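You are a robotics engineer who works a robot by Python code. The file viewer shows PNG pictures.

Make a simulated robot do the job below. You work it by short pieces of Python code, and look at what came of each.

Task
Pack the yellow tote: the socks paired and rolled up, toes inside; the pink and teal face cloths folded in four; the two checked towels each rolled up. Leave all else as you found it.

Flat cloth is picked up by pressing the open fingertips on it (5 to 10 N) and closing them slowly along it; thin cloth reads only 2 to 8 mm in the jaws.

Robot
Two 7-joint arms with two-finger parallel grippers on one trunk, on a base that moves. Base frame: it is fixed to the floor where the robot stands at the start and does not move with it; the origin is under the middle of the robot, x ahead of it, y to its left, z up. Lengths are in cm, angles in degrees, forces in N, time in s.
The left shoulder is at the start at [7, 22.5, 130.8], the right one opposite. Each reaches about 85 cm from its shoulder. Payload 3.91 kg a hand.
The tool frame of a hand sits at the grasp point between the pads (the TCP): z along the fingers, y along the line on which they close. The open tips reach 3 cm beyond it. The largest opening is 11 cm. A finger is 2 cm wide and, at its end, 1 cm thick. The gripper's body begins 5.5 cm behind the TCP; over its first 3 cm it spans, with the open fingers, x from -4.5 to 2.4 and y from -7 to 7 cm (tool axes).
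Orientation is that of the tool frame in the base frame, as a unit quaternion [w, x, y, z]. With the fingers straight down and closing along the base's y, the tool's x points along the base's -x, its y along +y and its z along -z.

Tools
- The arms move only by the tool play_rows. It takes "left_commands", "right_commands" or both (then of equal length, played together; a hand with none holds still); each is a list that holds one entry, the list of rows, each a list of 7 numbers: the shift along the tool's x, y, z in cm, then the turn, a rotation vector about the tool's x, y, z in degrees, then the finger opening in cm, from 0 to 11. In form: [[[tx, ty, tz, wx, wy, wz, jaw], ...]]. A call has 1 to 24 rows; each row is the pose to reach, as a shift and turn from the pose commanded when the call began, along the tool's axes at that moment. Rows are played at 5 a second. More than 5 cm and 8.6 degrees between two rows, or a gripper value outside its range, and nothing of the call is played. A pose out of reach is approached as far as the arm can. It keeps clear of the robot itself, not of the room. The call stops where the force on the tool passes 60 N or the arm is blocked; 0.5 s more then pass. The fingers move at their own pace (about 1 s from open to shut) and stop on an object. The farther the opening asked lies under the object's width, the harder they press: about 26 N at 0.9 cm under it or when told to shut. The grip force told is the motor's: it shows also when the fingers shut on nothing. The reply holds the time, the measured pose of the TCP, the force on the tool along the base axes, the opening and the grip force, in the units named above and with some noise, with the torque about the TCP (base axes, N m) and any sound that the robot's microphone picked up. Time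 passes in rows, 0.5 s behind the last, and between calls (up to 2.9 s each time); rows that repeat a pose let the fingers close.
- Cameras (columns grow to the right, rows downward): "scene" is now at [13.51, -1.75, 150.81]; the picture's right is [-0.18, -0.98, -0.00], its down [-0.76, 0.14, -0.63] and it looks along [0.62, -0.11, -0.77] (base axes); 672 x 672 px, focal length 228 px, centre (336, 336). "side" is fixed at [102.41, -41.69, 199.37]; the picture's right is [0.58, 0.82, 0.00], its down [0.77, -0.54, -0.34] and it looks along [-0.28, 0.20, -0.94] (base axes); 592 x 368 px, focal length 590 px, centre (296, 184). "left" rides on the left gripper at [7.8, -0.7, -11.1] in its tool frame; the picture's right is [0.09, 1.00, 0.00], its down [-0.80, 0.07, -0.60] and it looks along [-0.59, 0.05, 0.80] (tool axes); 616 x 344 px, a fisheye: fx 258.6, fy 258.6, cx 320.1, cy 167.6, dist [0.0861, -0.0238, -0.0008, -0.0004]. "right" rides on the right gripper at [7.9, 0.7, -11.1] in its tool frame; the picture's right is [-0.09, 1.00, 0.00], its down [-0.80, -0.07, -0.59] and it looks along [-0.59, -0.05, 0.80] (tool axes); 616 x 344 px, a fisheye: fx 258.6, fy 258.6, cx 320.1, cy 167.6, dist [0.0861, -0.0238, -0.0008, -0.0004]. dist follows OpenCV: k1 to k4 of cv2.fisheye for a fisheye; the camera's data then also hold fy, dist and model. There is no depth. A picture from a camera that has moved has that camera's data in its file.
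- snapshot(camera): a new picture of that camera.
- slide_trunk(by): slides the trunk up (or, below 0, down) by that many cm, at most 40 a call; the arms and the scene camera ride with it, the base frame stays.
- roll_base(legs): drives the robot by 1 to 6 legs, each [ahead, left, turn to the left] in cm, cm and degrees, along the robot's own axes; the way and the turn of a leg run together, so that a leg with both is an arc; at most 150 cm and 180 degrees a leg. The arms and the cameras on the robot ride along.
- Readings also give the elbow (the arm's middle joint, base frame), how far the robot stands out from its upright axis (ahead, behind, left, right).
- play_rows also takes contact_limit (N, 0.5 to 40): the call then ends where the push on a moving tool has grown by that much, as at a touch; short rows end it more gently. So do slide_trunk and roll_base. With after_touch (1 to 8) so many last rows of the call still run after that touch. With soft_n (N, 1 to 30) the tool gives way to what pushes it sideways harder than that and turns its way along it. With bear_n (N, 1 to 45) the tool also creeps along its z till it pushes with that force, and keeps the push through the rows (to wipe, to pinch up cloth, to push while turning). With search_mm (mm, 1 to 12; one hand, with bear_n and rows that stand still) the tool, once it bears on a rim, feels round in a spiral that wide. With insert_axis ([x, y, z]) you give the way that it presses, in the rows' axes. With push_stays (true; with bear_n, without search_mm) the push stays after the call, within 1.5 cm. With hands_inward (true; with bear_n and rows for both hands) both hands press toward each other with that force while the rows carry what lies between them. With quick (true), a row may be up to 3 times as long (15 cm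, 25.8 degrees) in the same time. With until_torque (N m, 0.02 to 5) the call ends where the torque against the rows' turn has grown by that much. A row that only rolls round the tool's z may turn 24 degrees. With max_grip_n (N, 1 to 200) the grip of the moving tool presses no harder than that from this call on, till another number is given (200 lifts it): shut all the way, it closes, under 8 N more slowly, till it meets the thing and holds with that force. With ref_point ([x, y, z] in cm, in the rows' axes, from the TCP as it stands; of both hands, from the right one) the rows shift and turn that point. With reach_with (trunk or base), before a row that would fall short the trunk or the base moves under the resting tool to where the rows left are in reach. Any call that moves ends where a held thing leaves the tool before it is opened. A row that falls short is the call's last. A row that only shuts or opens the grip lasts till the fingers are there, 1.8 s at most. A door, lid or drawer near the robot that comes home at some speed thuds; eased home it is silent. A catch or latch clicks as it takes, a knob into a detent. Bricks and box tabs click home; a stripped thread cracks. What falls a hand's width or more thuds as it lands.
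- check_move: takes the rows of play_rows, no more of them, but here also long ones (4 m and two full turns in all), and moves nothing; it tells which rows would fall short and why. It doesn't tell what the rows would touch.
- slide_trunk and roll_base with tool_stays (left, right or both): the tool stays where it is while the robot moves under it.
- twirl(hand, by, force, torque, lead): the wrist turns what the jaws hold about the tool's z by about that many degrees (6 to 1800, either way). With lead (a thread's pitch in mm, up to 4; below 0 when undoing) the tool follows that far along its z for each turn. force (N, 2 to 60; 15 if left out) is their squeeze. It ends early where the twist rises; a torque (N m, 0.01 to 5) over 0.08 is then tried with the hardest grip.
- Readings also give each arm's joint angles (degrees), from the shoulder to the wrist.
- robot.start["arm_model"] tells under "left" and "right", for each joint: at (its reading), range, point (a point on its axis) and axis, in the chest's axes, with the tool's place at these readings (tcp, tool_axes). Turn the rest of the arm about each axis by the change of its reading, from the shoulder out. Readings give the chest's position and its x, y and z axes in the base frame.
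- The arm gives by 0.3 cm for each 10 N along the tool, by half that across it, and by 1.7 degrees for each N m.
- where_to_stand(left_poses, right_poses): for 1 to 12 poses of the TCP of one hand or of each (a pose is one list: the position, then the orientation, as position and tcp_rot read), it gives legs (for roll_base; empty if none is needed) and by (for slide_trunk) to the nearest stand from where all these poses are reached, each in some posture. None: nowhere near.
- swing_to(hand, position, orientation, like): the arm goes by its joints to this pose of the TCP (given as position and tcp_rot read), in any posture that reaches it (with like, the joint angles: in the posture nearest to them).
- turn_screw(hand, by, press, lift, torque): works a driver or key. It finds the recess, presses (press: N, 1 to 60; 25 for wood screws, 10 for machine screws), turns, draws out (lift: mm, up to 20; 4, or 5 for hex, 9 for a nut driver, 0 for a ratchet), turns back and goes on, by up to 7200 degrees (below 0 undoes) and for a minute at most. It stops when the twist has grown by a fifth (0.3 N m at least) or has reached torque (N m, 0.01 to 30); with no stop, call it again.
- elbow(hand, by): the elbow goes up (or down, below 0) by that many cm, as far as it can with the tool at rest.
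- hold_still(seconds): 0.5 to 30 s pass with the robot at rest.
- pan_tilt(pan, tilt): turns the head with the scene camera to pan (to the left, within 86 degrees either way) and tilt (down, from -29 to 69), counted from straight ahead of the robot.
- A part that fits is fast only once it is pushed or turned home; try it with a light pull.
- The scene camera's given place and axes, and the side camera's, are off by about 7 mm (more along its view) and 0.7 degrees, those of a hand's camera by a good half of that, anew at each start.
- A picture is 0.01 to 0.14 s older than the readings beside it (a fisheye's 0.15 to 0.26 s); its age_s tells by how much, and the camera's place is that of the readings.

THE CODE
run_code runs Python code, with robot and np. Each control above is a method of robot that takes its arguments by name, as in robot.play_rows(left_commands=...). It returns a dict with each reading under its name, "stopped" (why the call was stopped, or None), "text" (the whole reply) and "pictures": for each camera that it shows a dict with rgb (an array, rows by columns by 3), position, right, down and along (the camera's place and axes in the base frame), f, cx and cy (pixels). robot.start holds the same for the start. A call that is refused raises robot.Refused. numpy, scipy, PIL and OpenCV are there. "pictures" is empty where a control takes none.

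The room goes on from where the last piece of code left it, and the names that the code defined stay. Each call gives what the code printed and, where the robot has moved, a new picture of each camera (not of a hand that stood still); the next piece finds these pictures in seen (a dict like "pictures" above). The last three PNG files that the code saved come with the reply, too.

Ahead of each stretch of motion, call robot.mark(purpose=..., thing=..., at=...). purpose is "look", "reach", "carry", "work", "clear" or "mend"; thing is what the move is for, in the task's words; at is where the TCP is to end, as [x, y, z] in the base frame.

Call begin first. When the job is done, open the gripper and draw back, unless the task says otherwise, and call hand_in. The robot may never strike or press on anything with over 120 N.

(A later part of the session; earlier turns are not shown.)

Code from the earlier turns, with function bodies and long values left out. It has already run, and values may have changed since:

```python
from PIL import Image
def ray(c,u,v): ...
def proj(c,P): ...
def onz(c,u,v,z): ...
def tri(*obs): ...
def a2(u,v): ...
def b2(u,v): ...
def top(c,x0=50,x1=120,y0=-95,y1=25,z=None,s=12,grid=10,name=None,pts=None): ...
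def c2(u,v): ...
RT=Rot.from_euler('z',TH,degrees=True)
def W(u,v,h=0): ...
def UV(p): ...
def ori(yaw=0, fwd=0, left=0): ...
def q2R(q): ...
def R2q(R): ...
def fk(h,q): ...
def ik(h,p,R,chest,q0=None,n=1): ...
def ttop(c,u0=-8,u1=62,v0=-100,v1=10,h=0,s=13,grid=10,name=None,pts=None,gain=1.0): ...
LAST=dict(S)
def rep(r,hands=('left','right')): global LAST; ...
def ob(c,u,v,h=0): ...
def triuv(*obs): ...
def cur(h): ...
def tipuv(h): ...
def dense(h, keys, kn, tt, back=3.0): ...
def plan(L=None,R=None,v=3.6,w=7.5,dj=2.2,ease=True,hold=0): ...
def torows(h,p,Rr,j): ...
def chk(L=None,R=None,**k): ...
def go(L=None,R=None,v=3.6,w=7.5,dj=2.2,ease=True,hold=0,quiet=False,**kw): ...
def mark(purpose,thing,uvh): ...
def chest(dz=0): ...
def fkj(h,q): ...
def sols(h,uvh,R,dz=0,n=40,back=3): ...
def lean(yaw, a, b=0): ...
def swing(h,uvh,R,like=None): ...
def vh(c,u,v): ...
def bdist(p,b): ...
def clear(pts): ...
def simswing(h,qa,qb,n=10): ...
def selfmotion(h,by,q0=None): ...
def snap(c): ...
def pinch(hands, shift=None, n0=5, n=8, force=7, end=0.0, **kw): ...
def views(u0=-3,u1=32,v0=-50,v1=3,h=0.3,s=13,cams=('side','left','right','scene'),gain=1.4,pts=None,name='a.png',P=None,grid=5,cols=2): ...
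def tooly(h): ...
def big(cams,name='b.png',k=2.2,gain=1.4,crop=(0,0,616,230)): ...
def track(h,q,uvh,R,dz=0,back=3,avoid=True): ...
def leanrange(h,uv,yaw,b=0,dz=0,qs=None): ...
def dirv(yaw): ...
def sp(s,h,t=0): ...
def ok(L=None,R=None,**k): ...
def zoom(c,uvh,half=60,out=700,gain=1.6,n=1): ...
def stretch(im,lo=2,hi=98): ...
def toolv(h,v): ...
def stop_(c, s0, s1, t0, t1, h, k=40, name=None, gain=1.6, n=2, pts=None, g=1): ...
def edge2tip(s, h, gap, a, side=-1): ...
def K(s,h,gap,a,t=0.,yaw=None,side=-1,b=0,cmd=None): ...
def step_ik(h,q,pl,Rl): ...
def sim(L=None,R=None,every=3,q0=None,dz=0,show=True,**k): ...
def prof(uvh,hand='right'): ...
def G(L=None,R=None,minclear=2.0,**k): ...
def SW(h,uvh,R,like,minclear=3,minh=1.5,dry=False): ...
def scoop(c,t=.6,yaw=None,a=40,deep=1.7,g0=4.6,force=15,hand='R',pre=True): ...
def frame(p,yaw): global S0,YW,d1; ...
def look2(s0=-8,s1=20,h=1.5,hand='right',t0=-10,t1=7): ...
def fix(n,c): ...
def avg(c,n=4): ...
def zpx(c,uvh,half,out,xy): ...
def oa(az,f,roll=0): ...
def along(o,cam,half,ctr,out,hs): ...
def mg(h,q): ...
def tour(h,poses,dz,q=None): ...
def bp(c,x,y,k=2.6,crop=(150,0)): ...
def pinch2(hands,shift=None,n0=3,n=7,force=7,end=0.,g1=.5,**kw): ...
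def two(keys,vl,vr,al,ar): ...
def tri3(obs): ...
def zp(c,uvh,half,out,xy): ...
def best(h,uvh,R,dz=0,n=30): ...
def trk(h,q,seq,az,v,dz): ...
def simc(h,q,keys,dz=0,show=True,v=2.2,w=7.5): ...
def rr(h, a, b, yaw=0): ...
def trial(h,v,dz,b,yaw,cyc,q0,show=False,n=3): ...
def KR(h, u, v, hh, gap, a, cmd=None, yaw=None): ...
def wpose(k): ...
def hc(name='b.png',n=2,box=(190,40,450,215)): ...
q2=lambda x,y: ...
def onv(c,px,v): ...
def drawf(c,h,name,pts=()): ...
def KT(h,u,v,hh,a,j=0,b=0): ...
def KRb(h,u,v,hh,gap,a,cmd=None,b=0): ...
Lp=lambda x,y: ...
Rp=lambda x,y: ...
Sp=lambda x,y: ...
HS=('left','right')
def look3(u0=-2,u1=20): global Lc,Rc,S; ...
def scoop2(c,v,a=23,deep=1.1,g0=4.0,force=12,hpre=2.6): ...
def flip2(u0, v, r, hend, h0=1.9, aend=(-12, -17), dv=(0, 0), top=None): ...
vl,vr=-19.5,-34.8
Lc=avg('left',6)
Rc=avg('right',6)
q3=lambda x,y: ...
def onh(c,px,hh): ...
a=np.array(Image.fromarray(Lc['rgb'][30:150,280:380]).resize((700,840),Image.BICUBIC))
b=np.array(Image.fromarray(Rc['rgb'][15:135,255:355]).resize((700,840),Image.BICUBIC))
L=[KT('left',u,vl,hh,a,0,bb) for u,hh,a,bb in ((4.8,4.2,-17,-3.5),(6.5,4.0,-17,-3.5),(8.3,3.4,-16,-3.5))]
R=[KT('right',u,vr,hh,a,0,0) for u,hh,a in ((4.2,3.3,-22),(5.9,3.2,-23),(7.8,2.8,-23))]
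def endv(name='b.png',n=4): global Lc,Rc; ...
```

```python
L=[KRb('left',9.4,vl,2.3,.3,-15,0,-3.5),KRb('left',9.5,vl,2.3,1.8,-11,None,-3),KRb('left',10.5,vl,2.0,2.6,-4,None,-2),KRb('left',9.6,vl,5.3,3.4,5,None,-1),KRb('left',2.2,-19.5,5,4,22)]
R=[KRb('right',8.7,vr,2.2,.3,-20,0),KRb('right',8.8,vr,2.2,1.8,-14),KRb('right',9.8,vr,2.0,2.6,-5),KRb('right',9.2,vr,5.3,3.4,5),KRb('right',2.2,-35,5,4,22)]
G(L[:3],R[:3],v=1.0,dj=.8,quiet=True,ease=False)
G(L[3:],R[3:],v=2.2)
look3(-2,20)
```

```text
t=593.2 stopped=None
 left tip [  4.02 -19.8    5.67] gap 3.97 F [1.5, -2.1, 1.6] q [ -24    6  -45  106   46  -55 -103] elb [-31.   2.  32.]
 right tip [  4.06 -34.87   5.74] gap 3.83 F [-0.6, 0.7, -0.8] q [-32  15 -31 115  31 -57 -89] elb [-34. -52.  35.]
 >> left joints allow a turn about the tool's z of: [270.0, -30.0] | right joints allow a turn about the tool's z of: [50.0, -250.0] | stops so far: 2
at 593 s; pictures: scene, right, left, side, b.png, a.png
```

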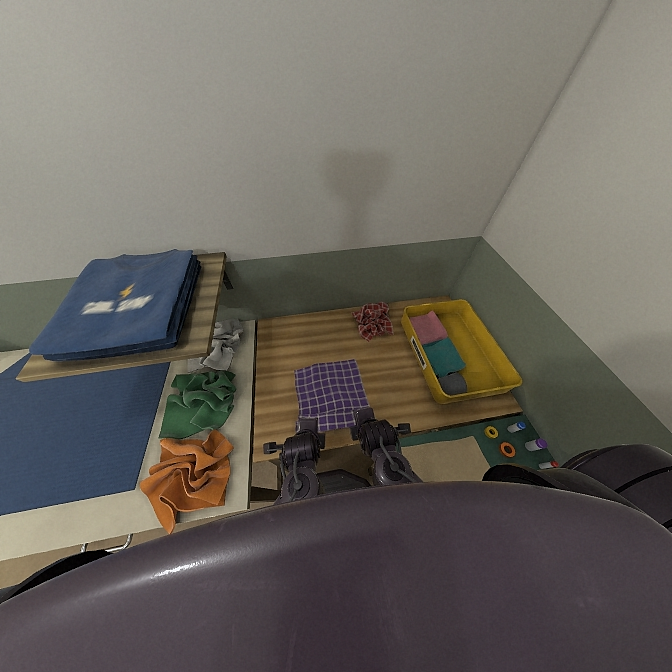

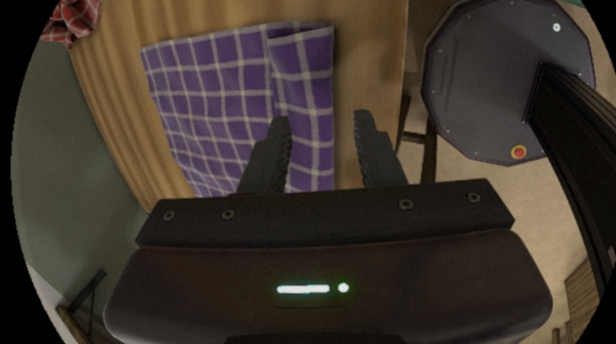

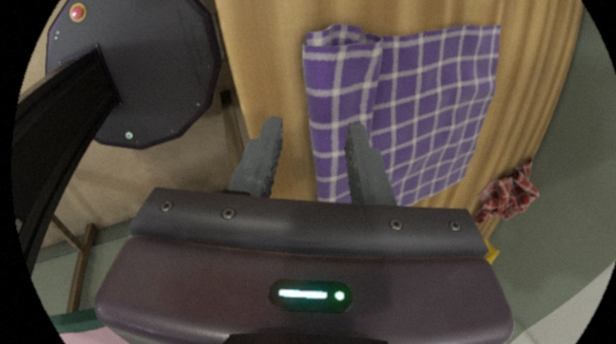

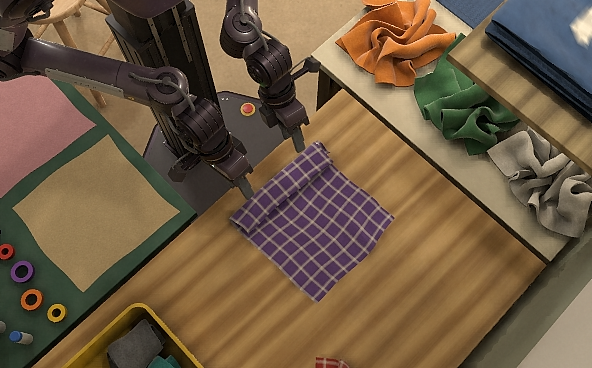

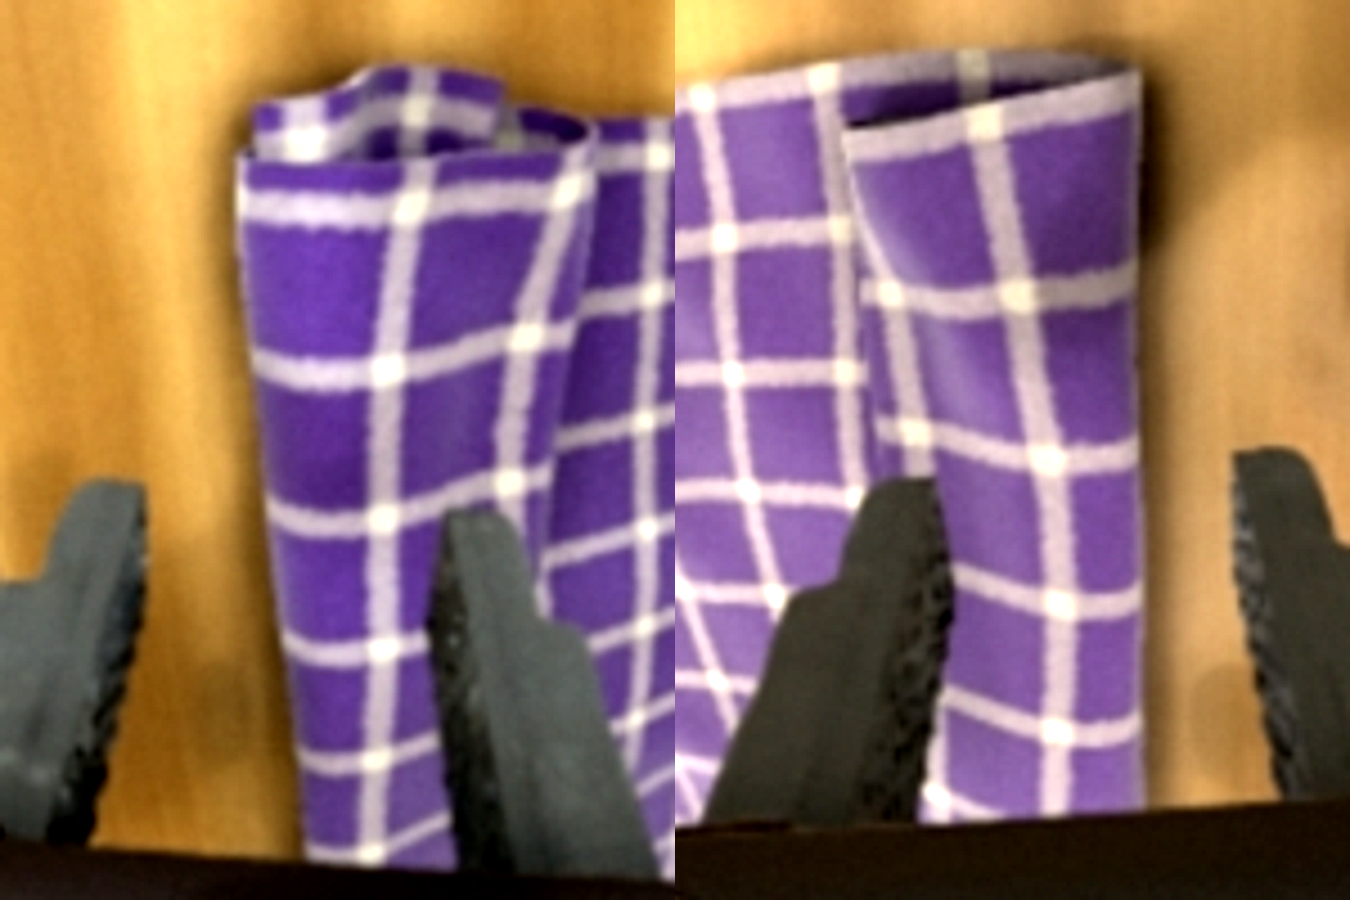

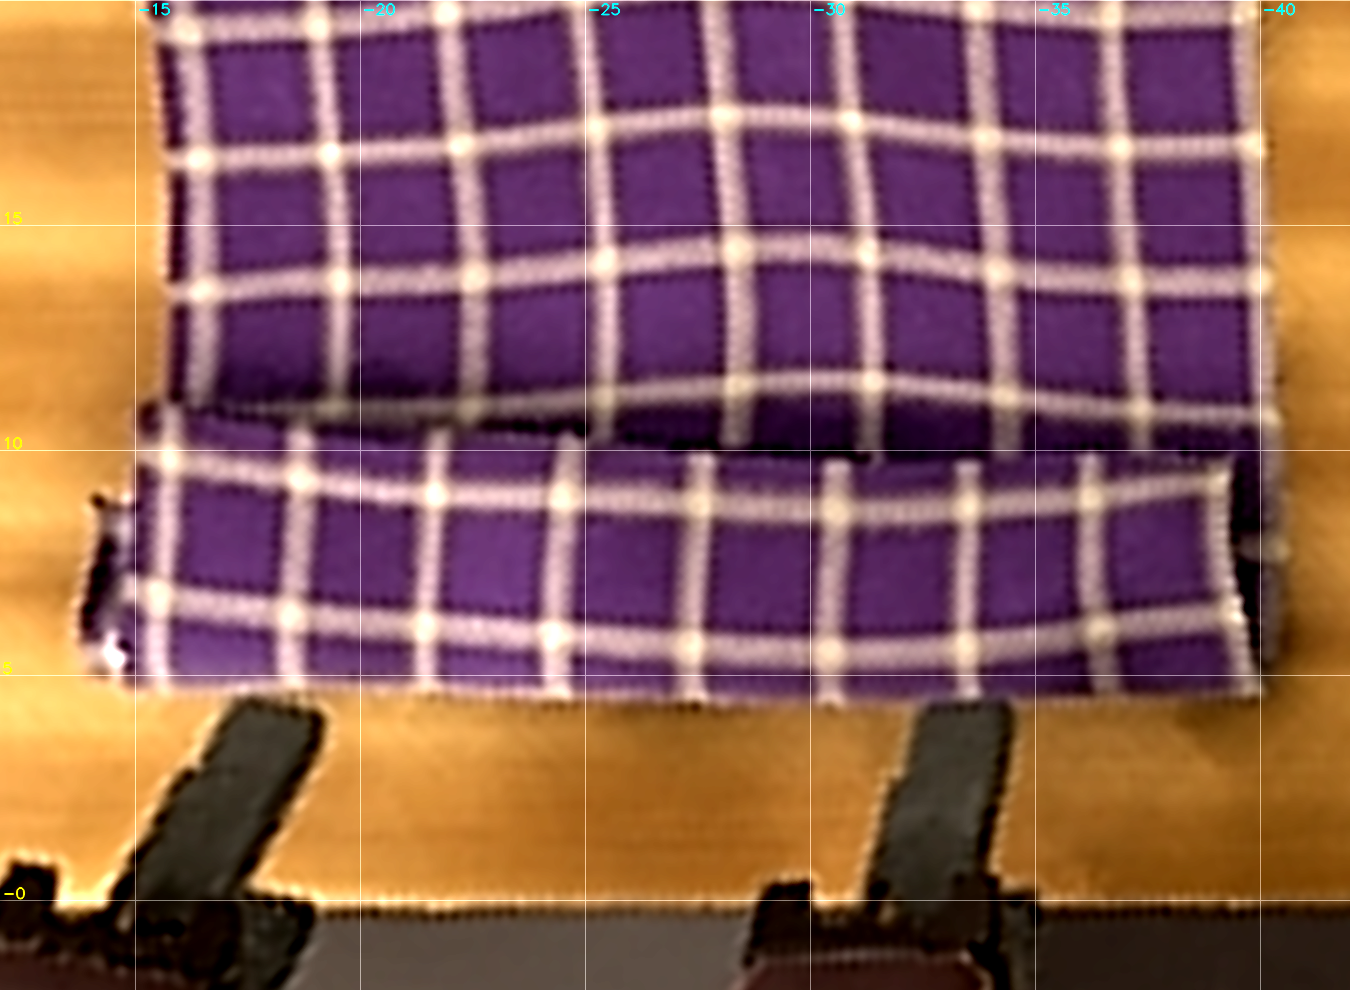

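```python
vl,vr=-19.3,-35.0
scoop2((4.8,4.7),(vl,vr),a=31,deep=1.3,g0=4.6,force=14,hpre=3)
endv('a.png',2)
assert LAST['left_finger_gap']>.12 and LAST['right_finger_gap']>.12
def hang(u,hh,v):
    t=[tipuv(h) for h in HS]
    L=[KT('left',uu,v[0],z,a,0,bb) for uu,z,a,bb in ((t[0][0]-2,2.4,28,0),(u[0]-.9,4.2,12,-1),(u[0]-.3,hh[0]-.2,-5,-2.5),(u[0],hh[0],-16,-3.5))]
    R=[KT('right',uu,v[1],z,a,0,0) for uu,z,a in ((t[1][0]-2,2.4,27),(u[1]-.9,4.2,10),(u[1]-.3,hh[1]-.2,-9),(u[1],hh[1],-21))]
    mark('work','checked towel: roll',(u[0]+5,(v[0]+v[1])/2,2.5))
    return G(L,R,v=1.6,w=7)
hang((3.8,3.8),(5.7,5.5),(vl,vr))
endv()
```

```text
t=597.9 stopped=None
 left tip [  6.68 -19.42   1.13] gap 0.35 F [0.3, -3.5, 3.0] q [-25   7 -41  96  32 -37 -90] elb [-31.   3.  33.]
 right tip [  6.45 -34.96   0.9 ] gap 1.07 F [-0.3, -0.1, -0.7] q [-31  14 -30 103  24 -37 -81] elb [-33. -52.  34.]
 >> left joints allow a turn about the tool's z of: [250.0, -40.0] | right joints allow a turn about the tool's z of: [60.0, -220.0] | stops so far: 2
t=600.4 stopped=None
 left tip [  3.65 -19.32   5.57] gap 0.32 F [-0.6, -1.7, 0.6] q [   6    3  -53   85   55 -108 -104] elb [-16.   0.  31.]
 right tip [  3.8  -34.97   5.53] gap 1.07 F [-3.1, 1.7, -1.7] q [  -8    3  -22   95   21 -107  -92] elb [-22. -46.  30.]
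 >> left joints allow a turn about the tool's z of: [130.0, -50.0] | right joints allow a turn about the tool's z of: [50.0, -110.0] | stops so far: 2
at 601 s; pictures: scene, right, left, side, a.png, b.png
```

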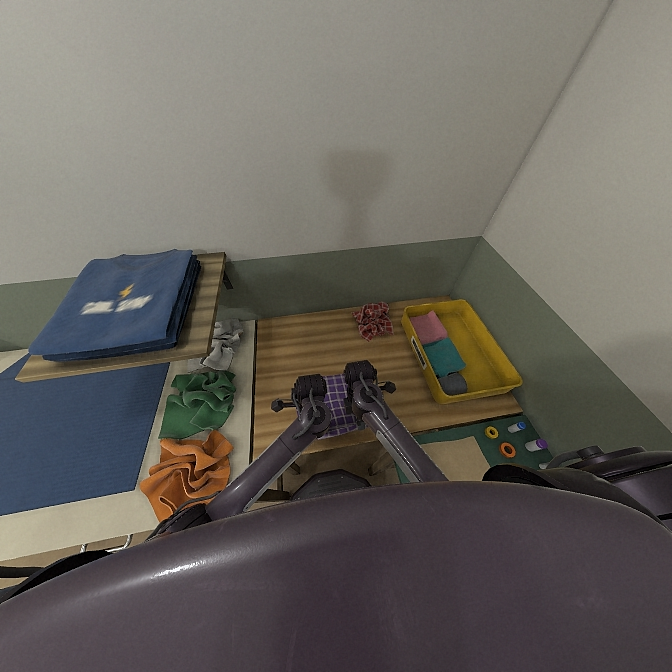

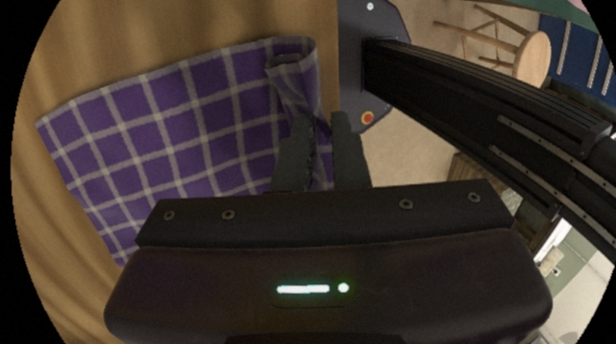

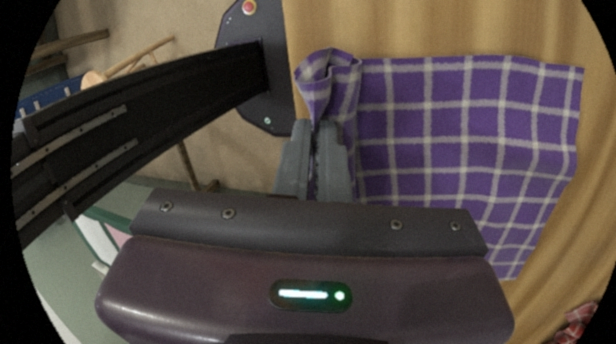

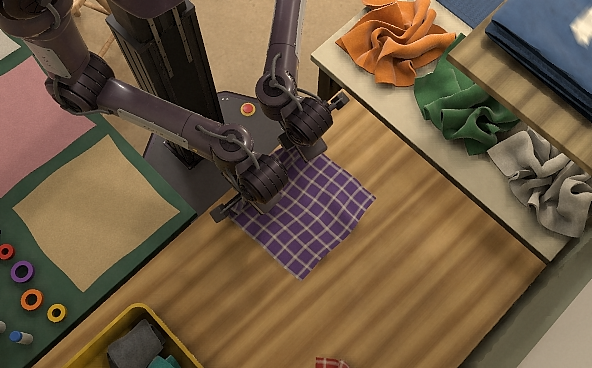

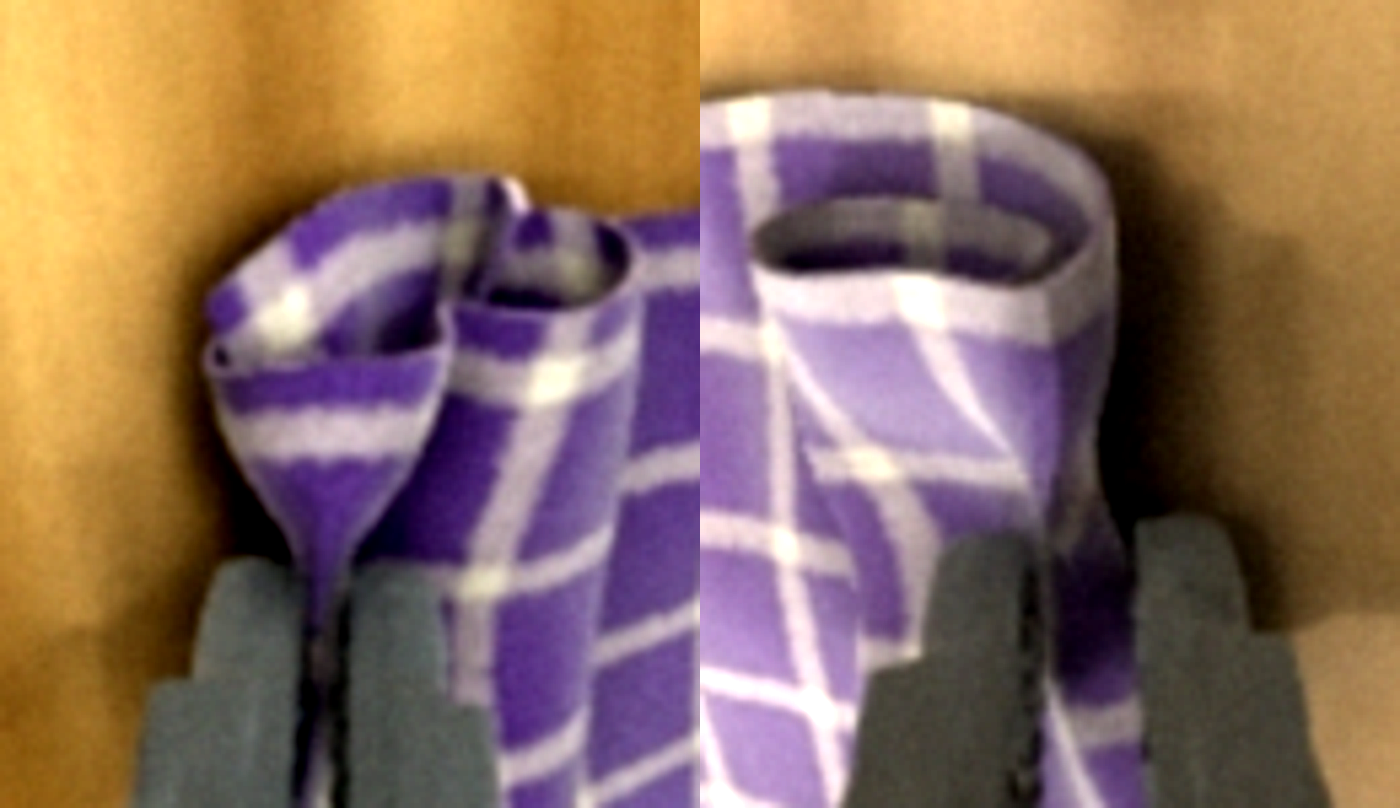

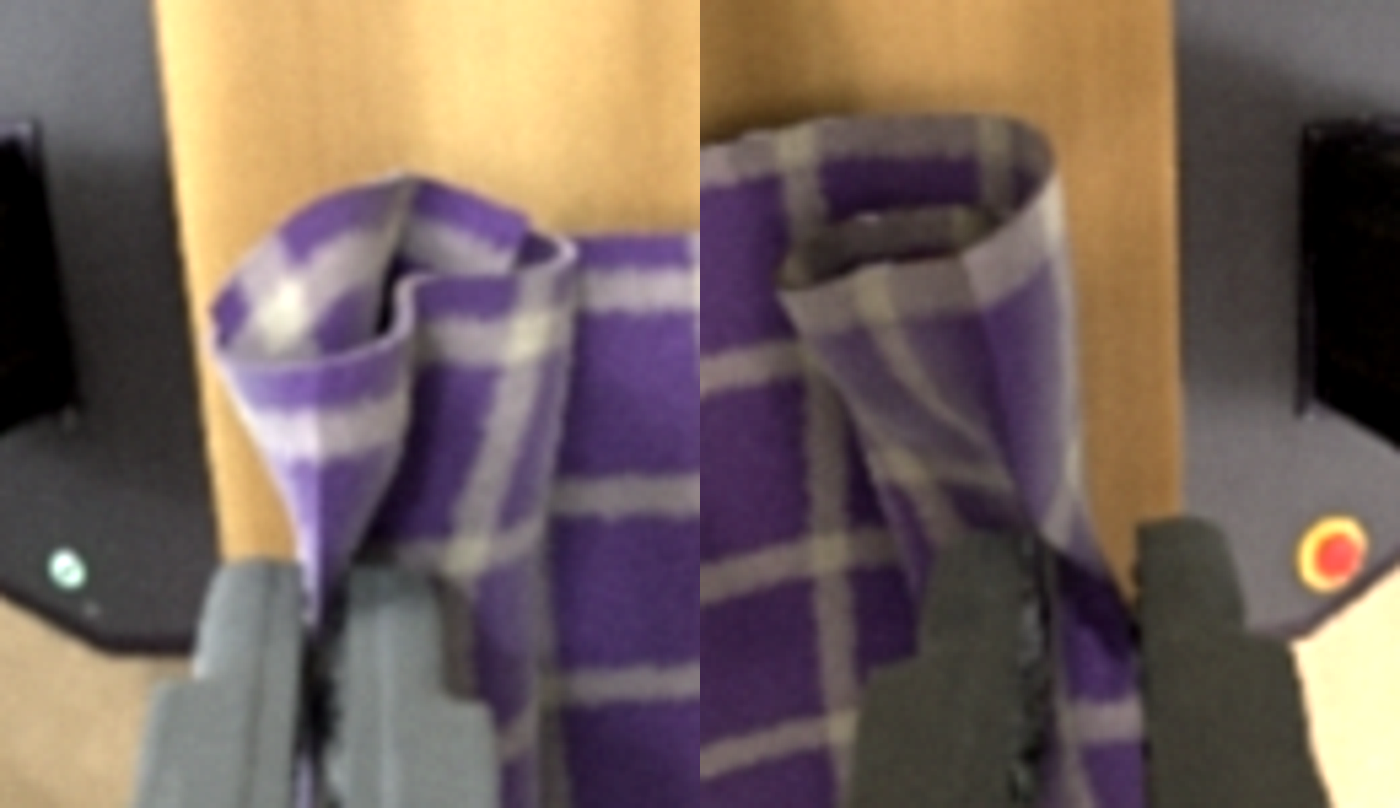

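```python
L=[KT('left',u,vl,hh,a,0,bb) for u,hh,a,bb in ((2.6,3.6,-20,-4),(3.2,2.9,-21,-4),(6.2,2.9,-21,-4.5))]
R=[KT('right',u,vr,hh,a,0,0) for u,hh,a in ((2.6,3.6,-25),(3.2,2.9,-27),(6.2,2.9,-27))]
print(ok(L,R,v=1.0,w=7));print(sim(L,R,v=1.0,w=7,show=False))
G(L[:2],R[:2],v=1.2,w=7);endv('a.png')
G(L[2:],R[2:],v=.8,w=7);endv()
```

```text
8 rows: every row is in reach
{'left': (array([   6.35588678,   -4.20635302,  -40.59377366,   73.28993664,
         32.53199723, -103.34946858,  -93.60656031]), (13.3, 'table', 4), np.float64(0.2)), 'right': (array([   0.86599265,   -1.56407759,  -18.77021276,   79.02115339,
         21.07422445, -107.49881988,  -95.3431969 ]), (12.6, 'table', 4), np.float64(0.0))}
t=601.7 stopped=None
 left tip [  3.28 -19.33   2.79] gap 0.32 F [1.0, -2.5, 1.4] q [   5   -2  -48   76   52 -105 -106] elb [-16.  -2.  31.]
 right tip [  3.25 -35.     2.86] gap 1.07 F [-2.9, 1.2, 0.7] q [  -5    0  -20   86   20 -107  -93] elb [-21. -44.  30.]
 >> left joints allow a turn about the tool's z of: [130.0, -50.0] | right joints allow a turn about the tool's z of: [50.0, -110.0] | stops so far: 2
t=603.1 stopped=None
 left tip [  6.26 -19.29   2.98] gap 0.32 F [-0.7, -2.1, 2.7] q [  10   -4  -47   70   54 -105 -110] elb [-14.  -4.  31.]
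 right tip [  6.18 -34.95   2.93] gap 1.07 F [-1.9, 1.9, -0.8] q [   0   -2  -18   80   19 -107  -93] elb [-18. -44.  30.]
 >> left joints allow a turn about the tool's z of: [120.0, -60.0] | right joints allow a turn about the tool's z of: [60.0, -110.0] | stops so far: 2
at 603 s; pictures: scene, right, left, side, a.png, b.png
```

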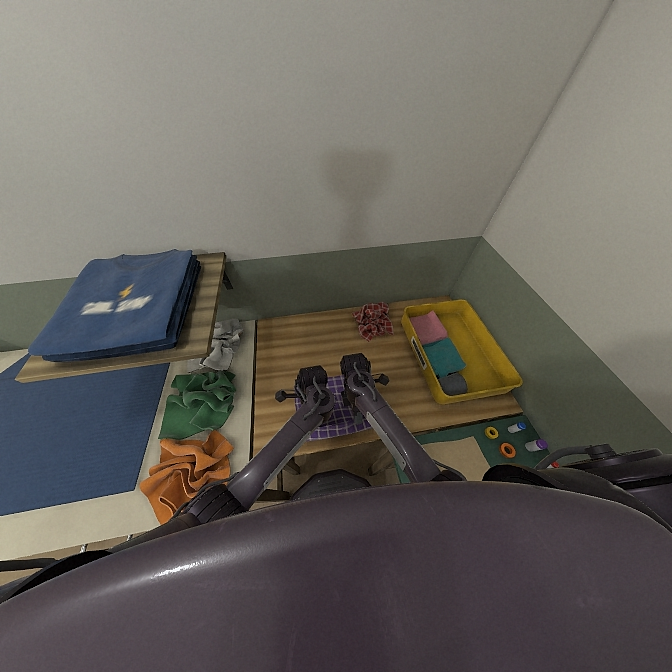

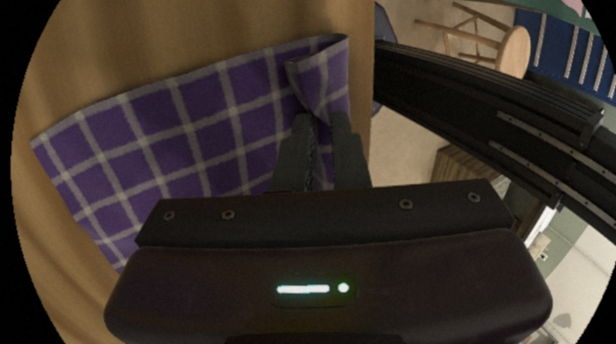

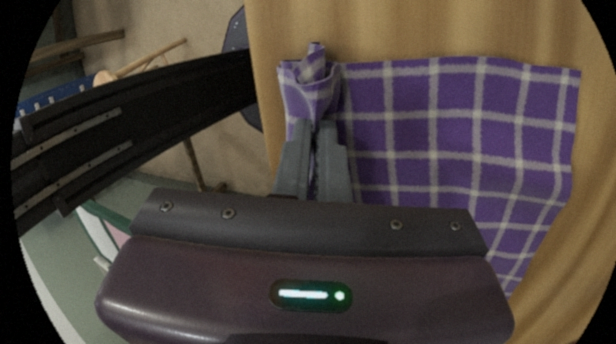

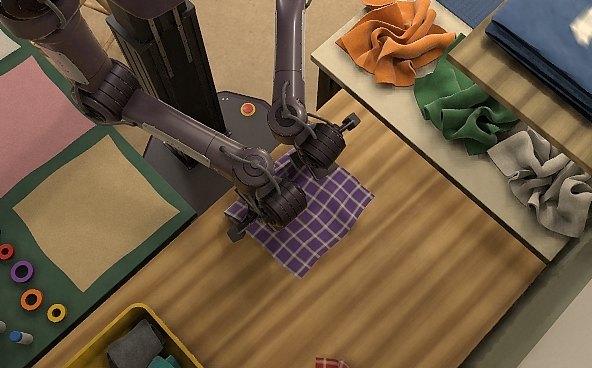

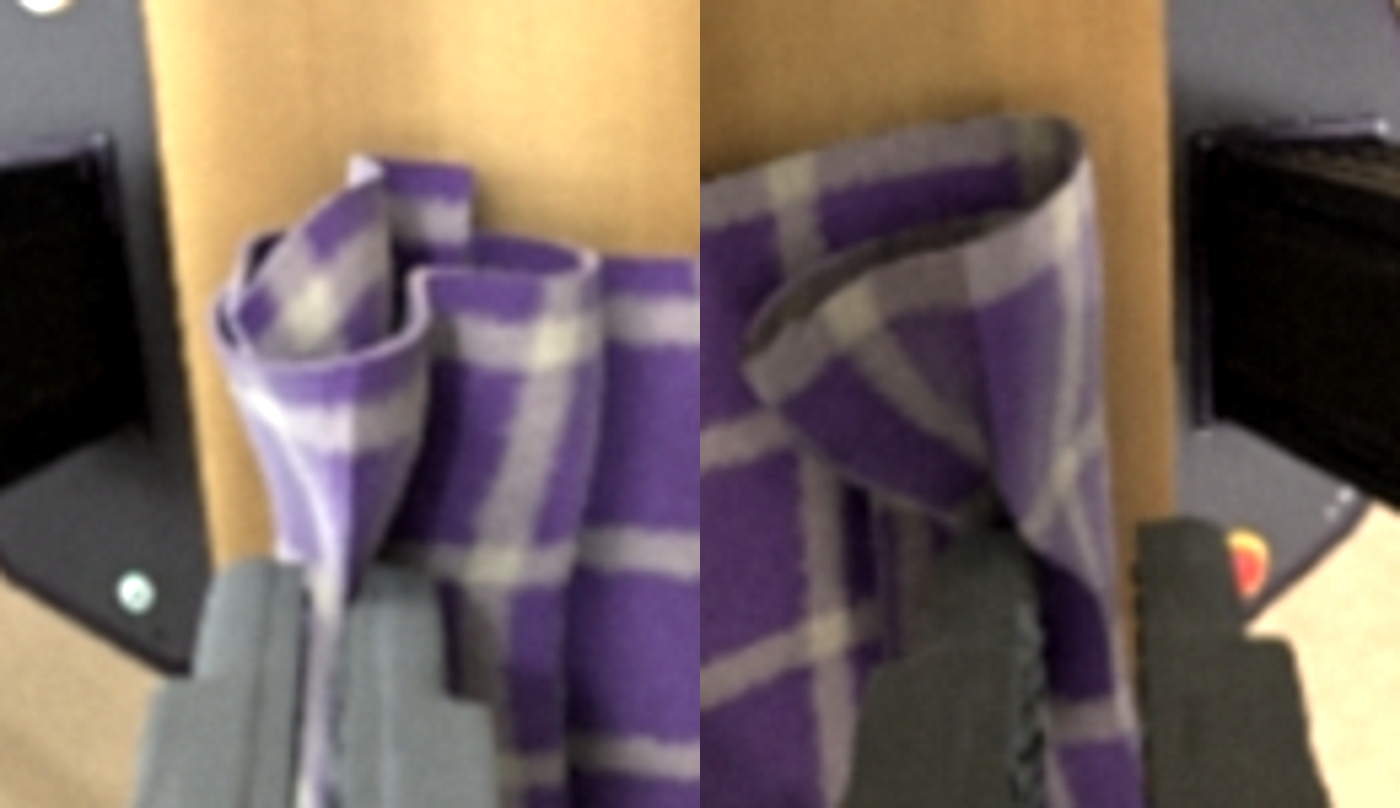

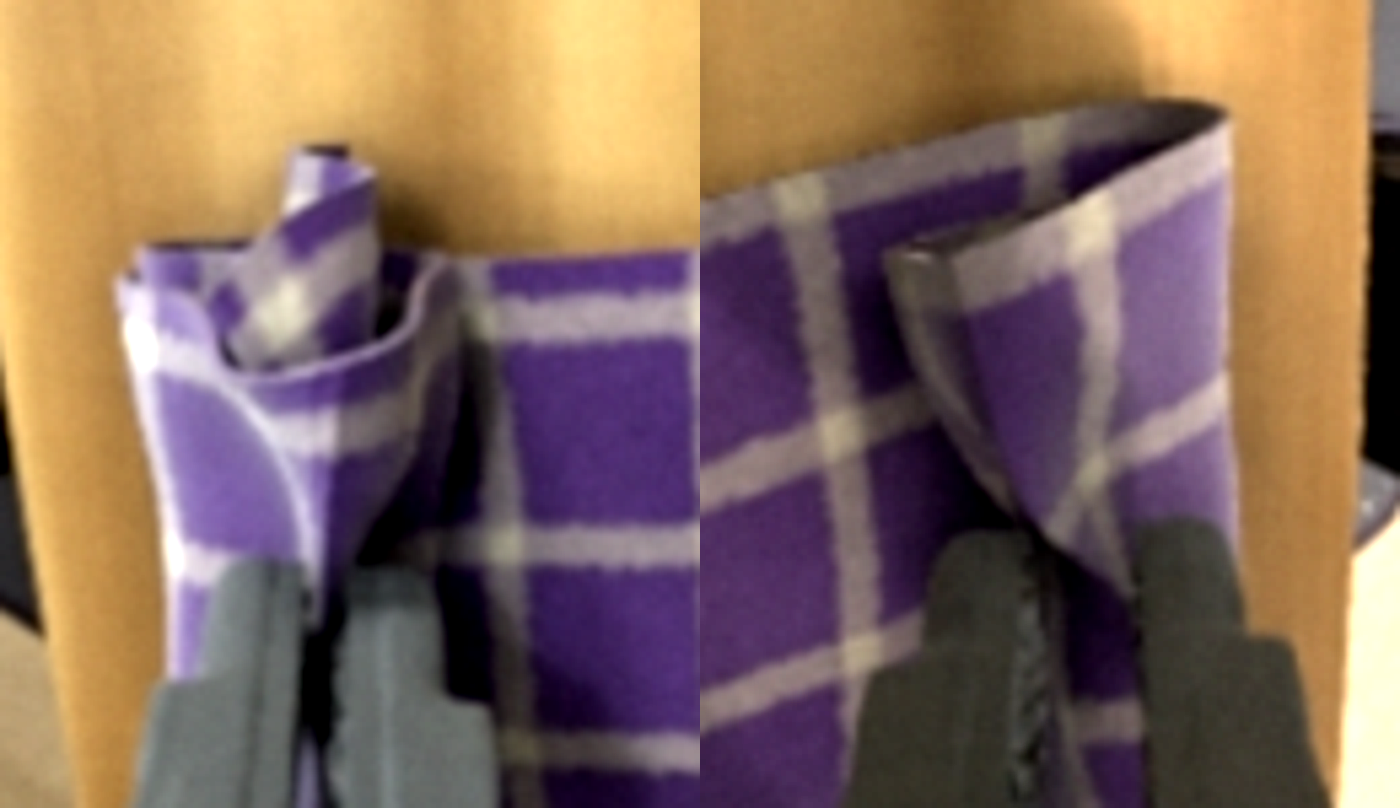

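```python
L=[KRb('left',7.8,vl,2.8,.3,-19,0,-4),KRb('left',9.0,vl,2.3,.3,-16,0,-3.5),KRb('left',9.1,vl,2.3,1.9,-11,None,-3),KRb('left',9.9,vl,2.2,2.6,-4,None,-2),KRb('left',9,vl,5.6,3.4,5,None,-1),KRb('left',1.6,-19.5,5.3,4.2,24)]
R=[KRb('right',7.4,vr,2.9,1,-25,0),KRb('right',8.5,vr,2.5,1,-21,0),KRb('right',8.6,vr,2.4,2.3,-14),KRb('right',9.5,vr,2.2,2.8,-5),KRb('right',8.8,vr,5.6,3.4,5),KRb('right',1.6,-35,5.3,4.2,24)]
G(L[:4],R[:4],v=.9,dj=.8,quiet=True,ease=False)
G(L[4:],R[4:],v=2.2)
look3(-2,26)
```

```text
t=607.0 stopped=None
 left tip [  3.52 -19.9    6.14] gap 4.03 F [1.4, -1.1, 0.6] q [ -28    4  -44  107   47  -51 -108] elb [-33.   1.  33.]
 right tip [  3.45 -34.88   6.15] gap 4.12 F [-0.5, 0.4, -1.7] q [-35  16 -32 116  31 -53 -89] elb [-35. -52.  35.]
 >> left joints allow a turn about the tool's z of: [270.0, -30.0] | right joints allow a turn about the tool's z of: [50.0, -250.0] | stops so far: 2
at 607 s; pictures: scene, right, left, side, b.png, a.png
```

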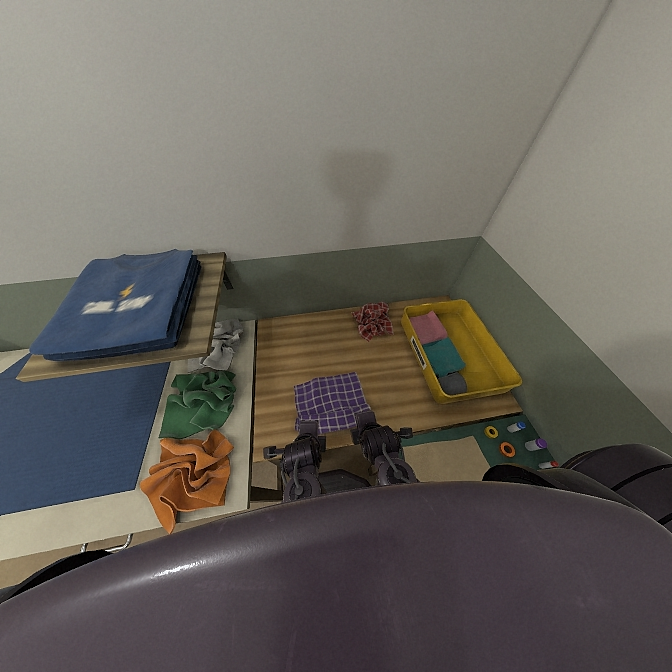

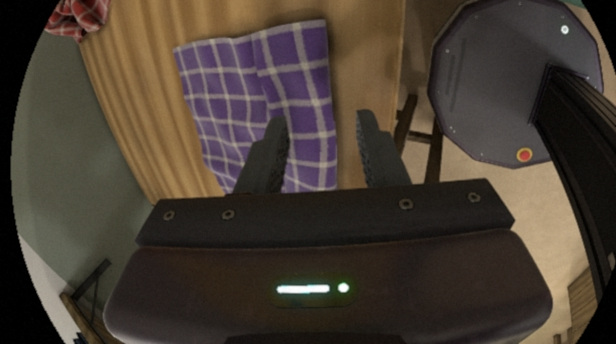

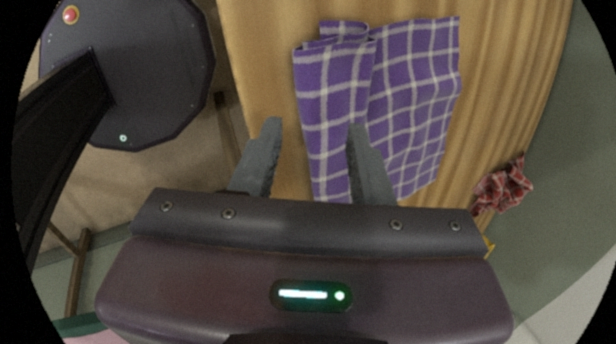

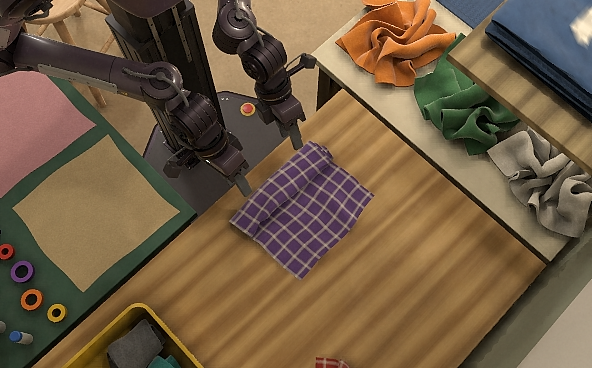

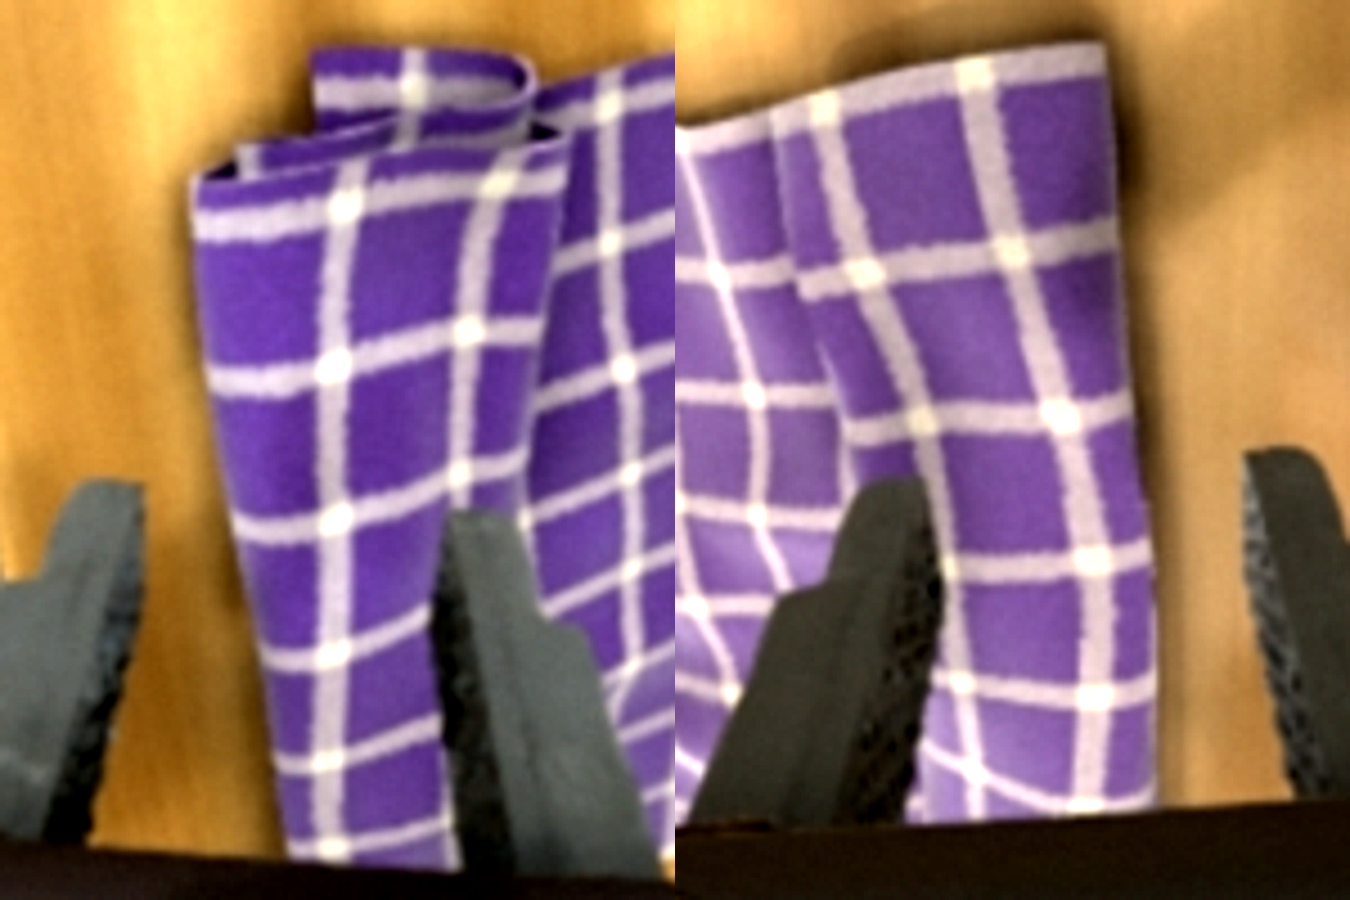

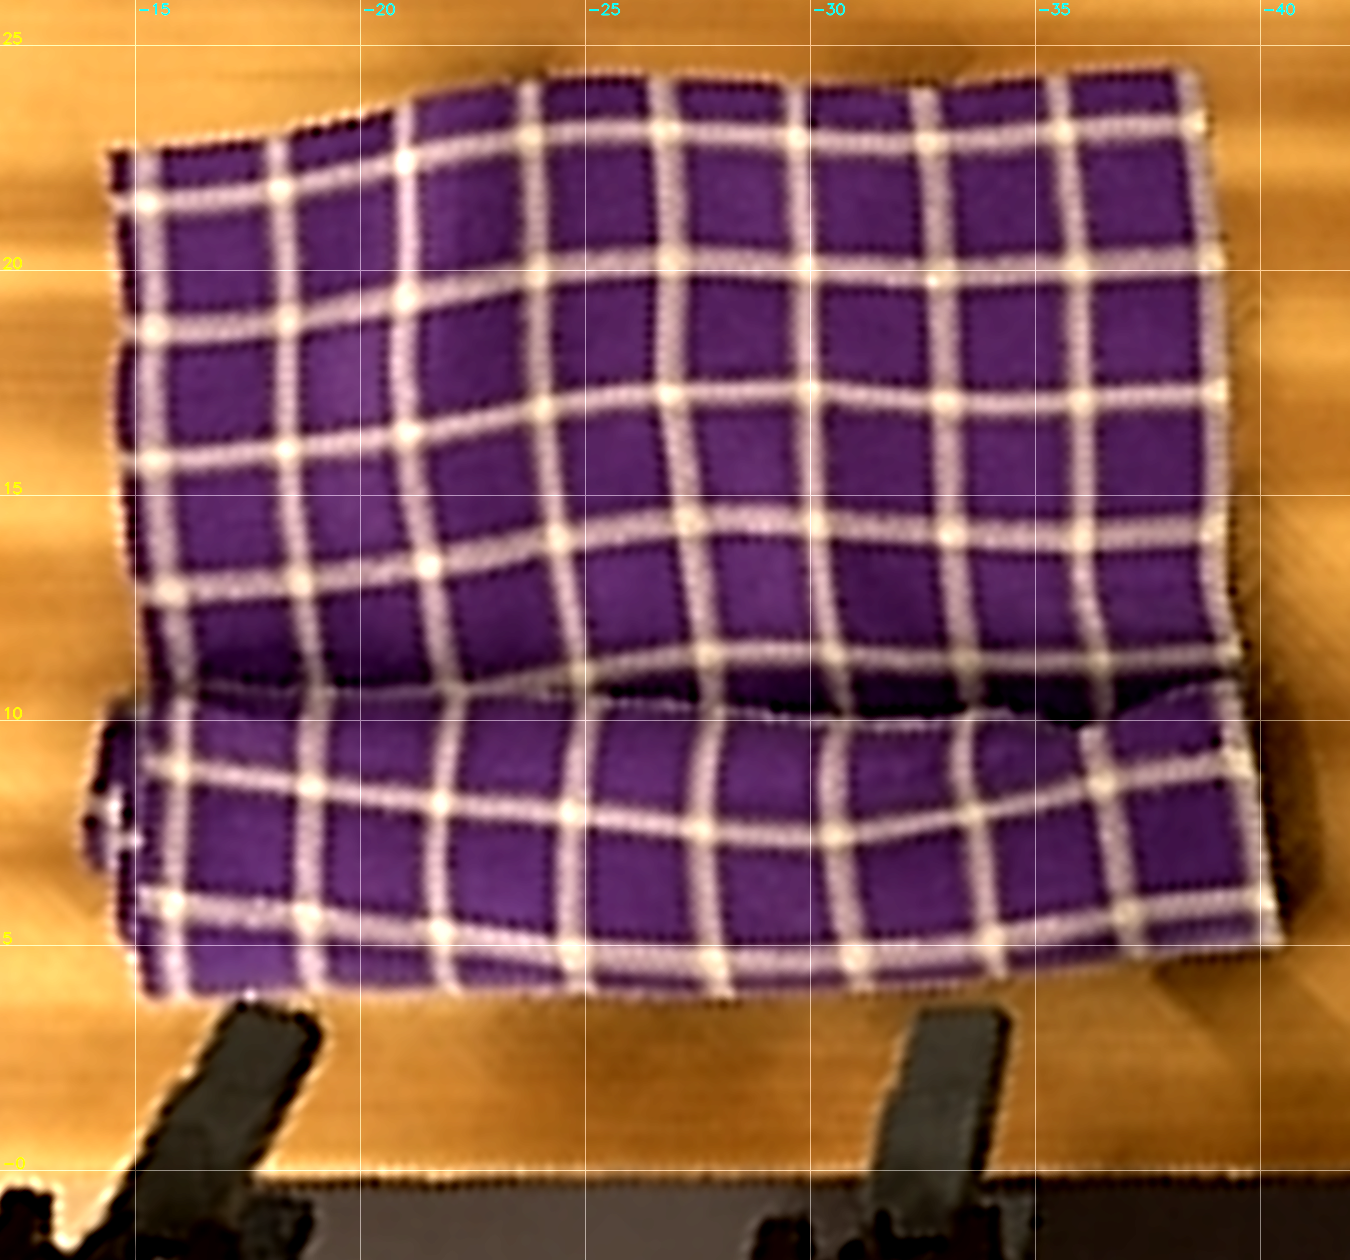

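```python
def wheel(u,v,top=5.0,hp=2.9,d=3.2):
    t=[tipuv(h) for h in HS]
    L=[KT('left',uu,v[0],z,a,0,bb) for uu,z,a,bb in ((t[0][0]-2,2.4,27,0),(u[0]-.6,top-.9,9,-1),(u[0]-.4,top,-10,-3),(u[0]-.3,top-1,-19,-4),(u[0]+.2,hp,-21,-4),(u[0]+d,hp,-21,-4.5))]
    R=[KT('right',uu,v[1],z,a,0,0) for uu,z,a in ((t[1][0]-2,2.4,26),(u[1]-.6,top-.9,6),(u[1]-.4,top,-14),(u[1]-.3,top-1,-24),(u[1]+.2,hp,-27),(u[1]+d,hp,-27))]
    mark('work','checked towel: roll',(u[0]+6,(v[0]+v[1])/2,2.5))
    return G(L,R,v=1.2,w=7)
scoop2((4.2,4.6),(vl,vr),a=33,deep=1.3,g0=4.6,force=14,hpre=3.2)
assert LAST['left_finger_gap']>.12 and LAST['right_finger_gap']>.12
endv('a.png',2)
wheel((3,3.2),(vl,vr),top=5.2,hp=3.0)
endv()
```

```text
t=611.0 stopped=None
 left tip [  5.95 -19.45   0.99] gap 0.32 F [1.5, -3.5, 2.3] q [-28   5 -38  96  31 -32 -94] elb [-33.   1.  33.]
 right tip [  6.31 -34.94   0.95] gap 0.32 F [0.2, 0.5, -0.3] q [-32  14 -30 102  25 -34 -82] elb [-34. -51.  35.]
 >> left joints allow a turn about the tool's z of: [250.0, -40.0] | right joints allow a turn about the tool's z of: [60.0, -210.0] | stops so far: 2
t=614.1 stopped=None
 left tip [  6.22 -19.29   2.94] gap 0.32 F [-1.3, -3.2, 1.4] q [  10   -5  -47   68   57 -105 -112] elb [-13.  -4.  31.]
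 right tip [  6.47 -34.98   3.03] gap 0.26 F [-1.6, 2.0, -2.7] q [   0   -2  -18   80   17 -108  -92] elb [-18. -43.  30.]
 >> left joints allow a turn about the tool's z of: [120.0, -50.0] | right joints allow a turn about the tool's z of: [60.0, -110.0] | stops so far: 2
at 614 s; pictures: scene, right, left, side, a.png, b.png
```

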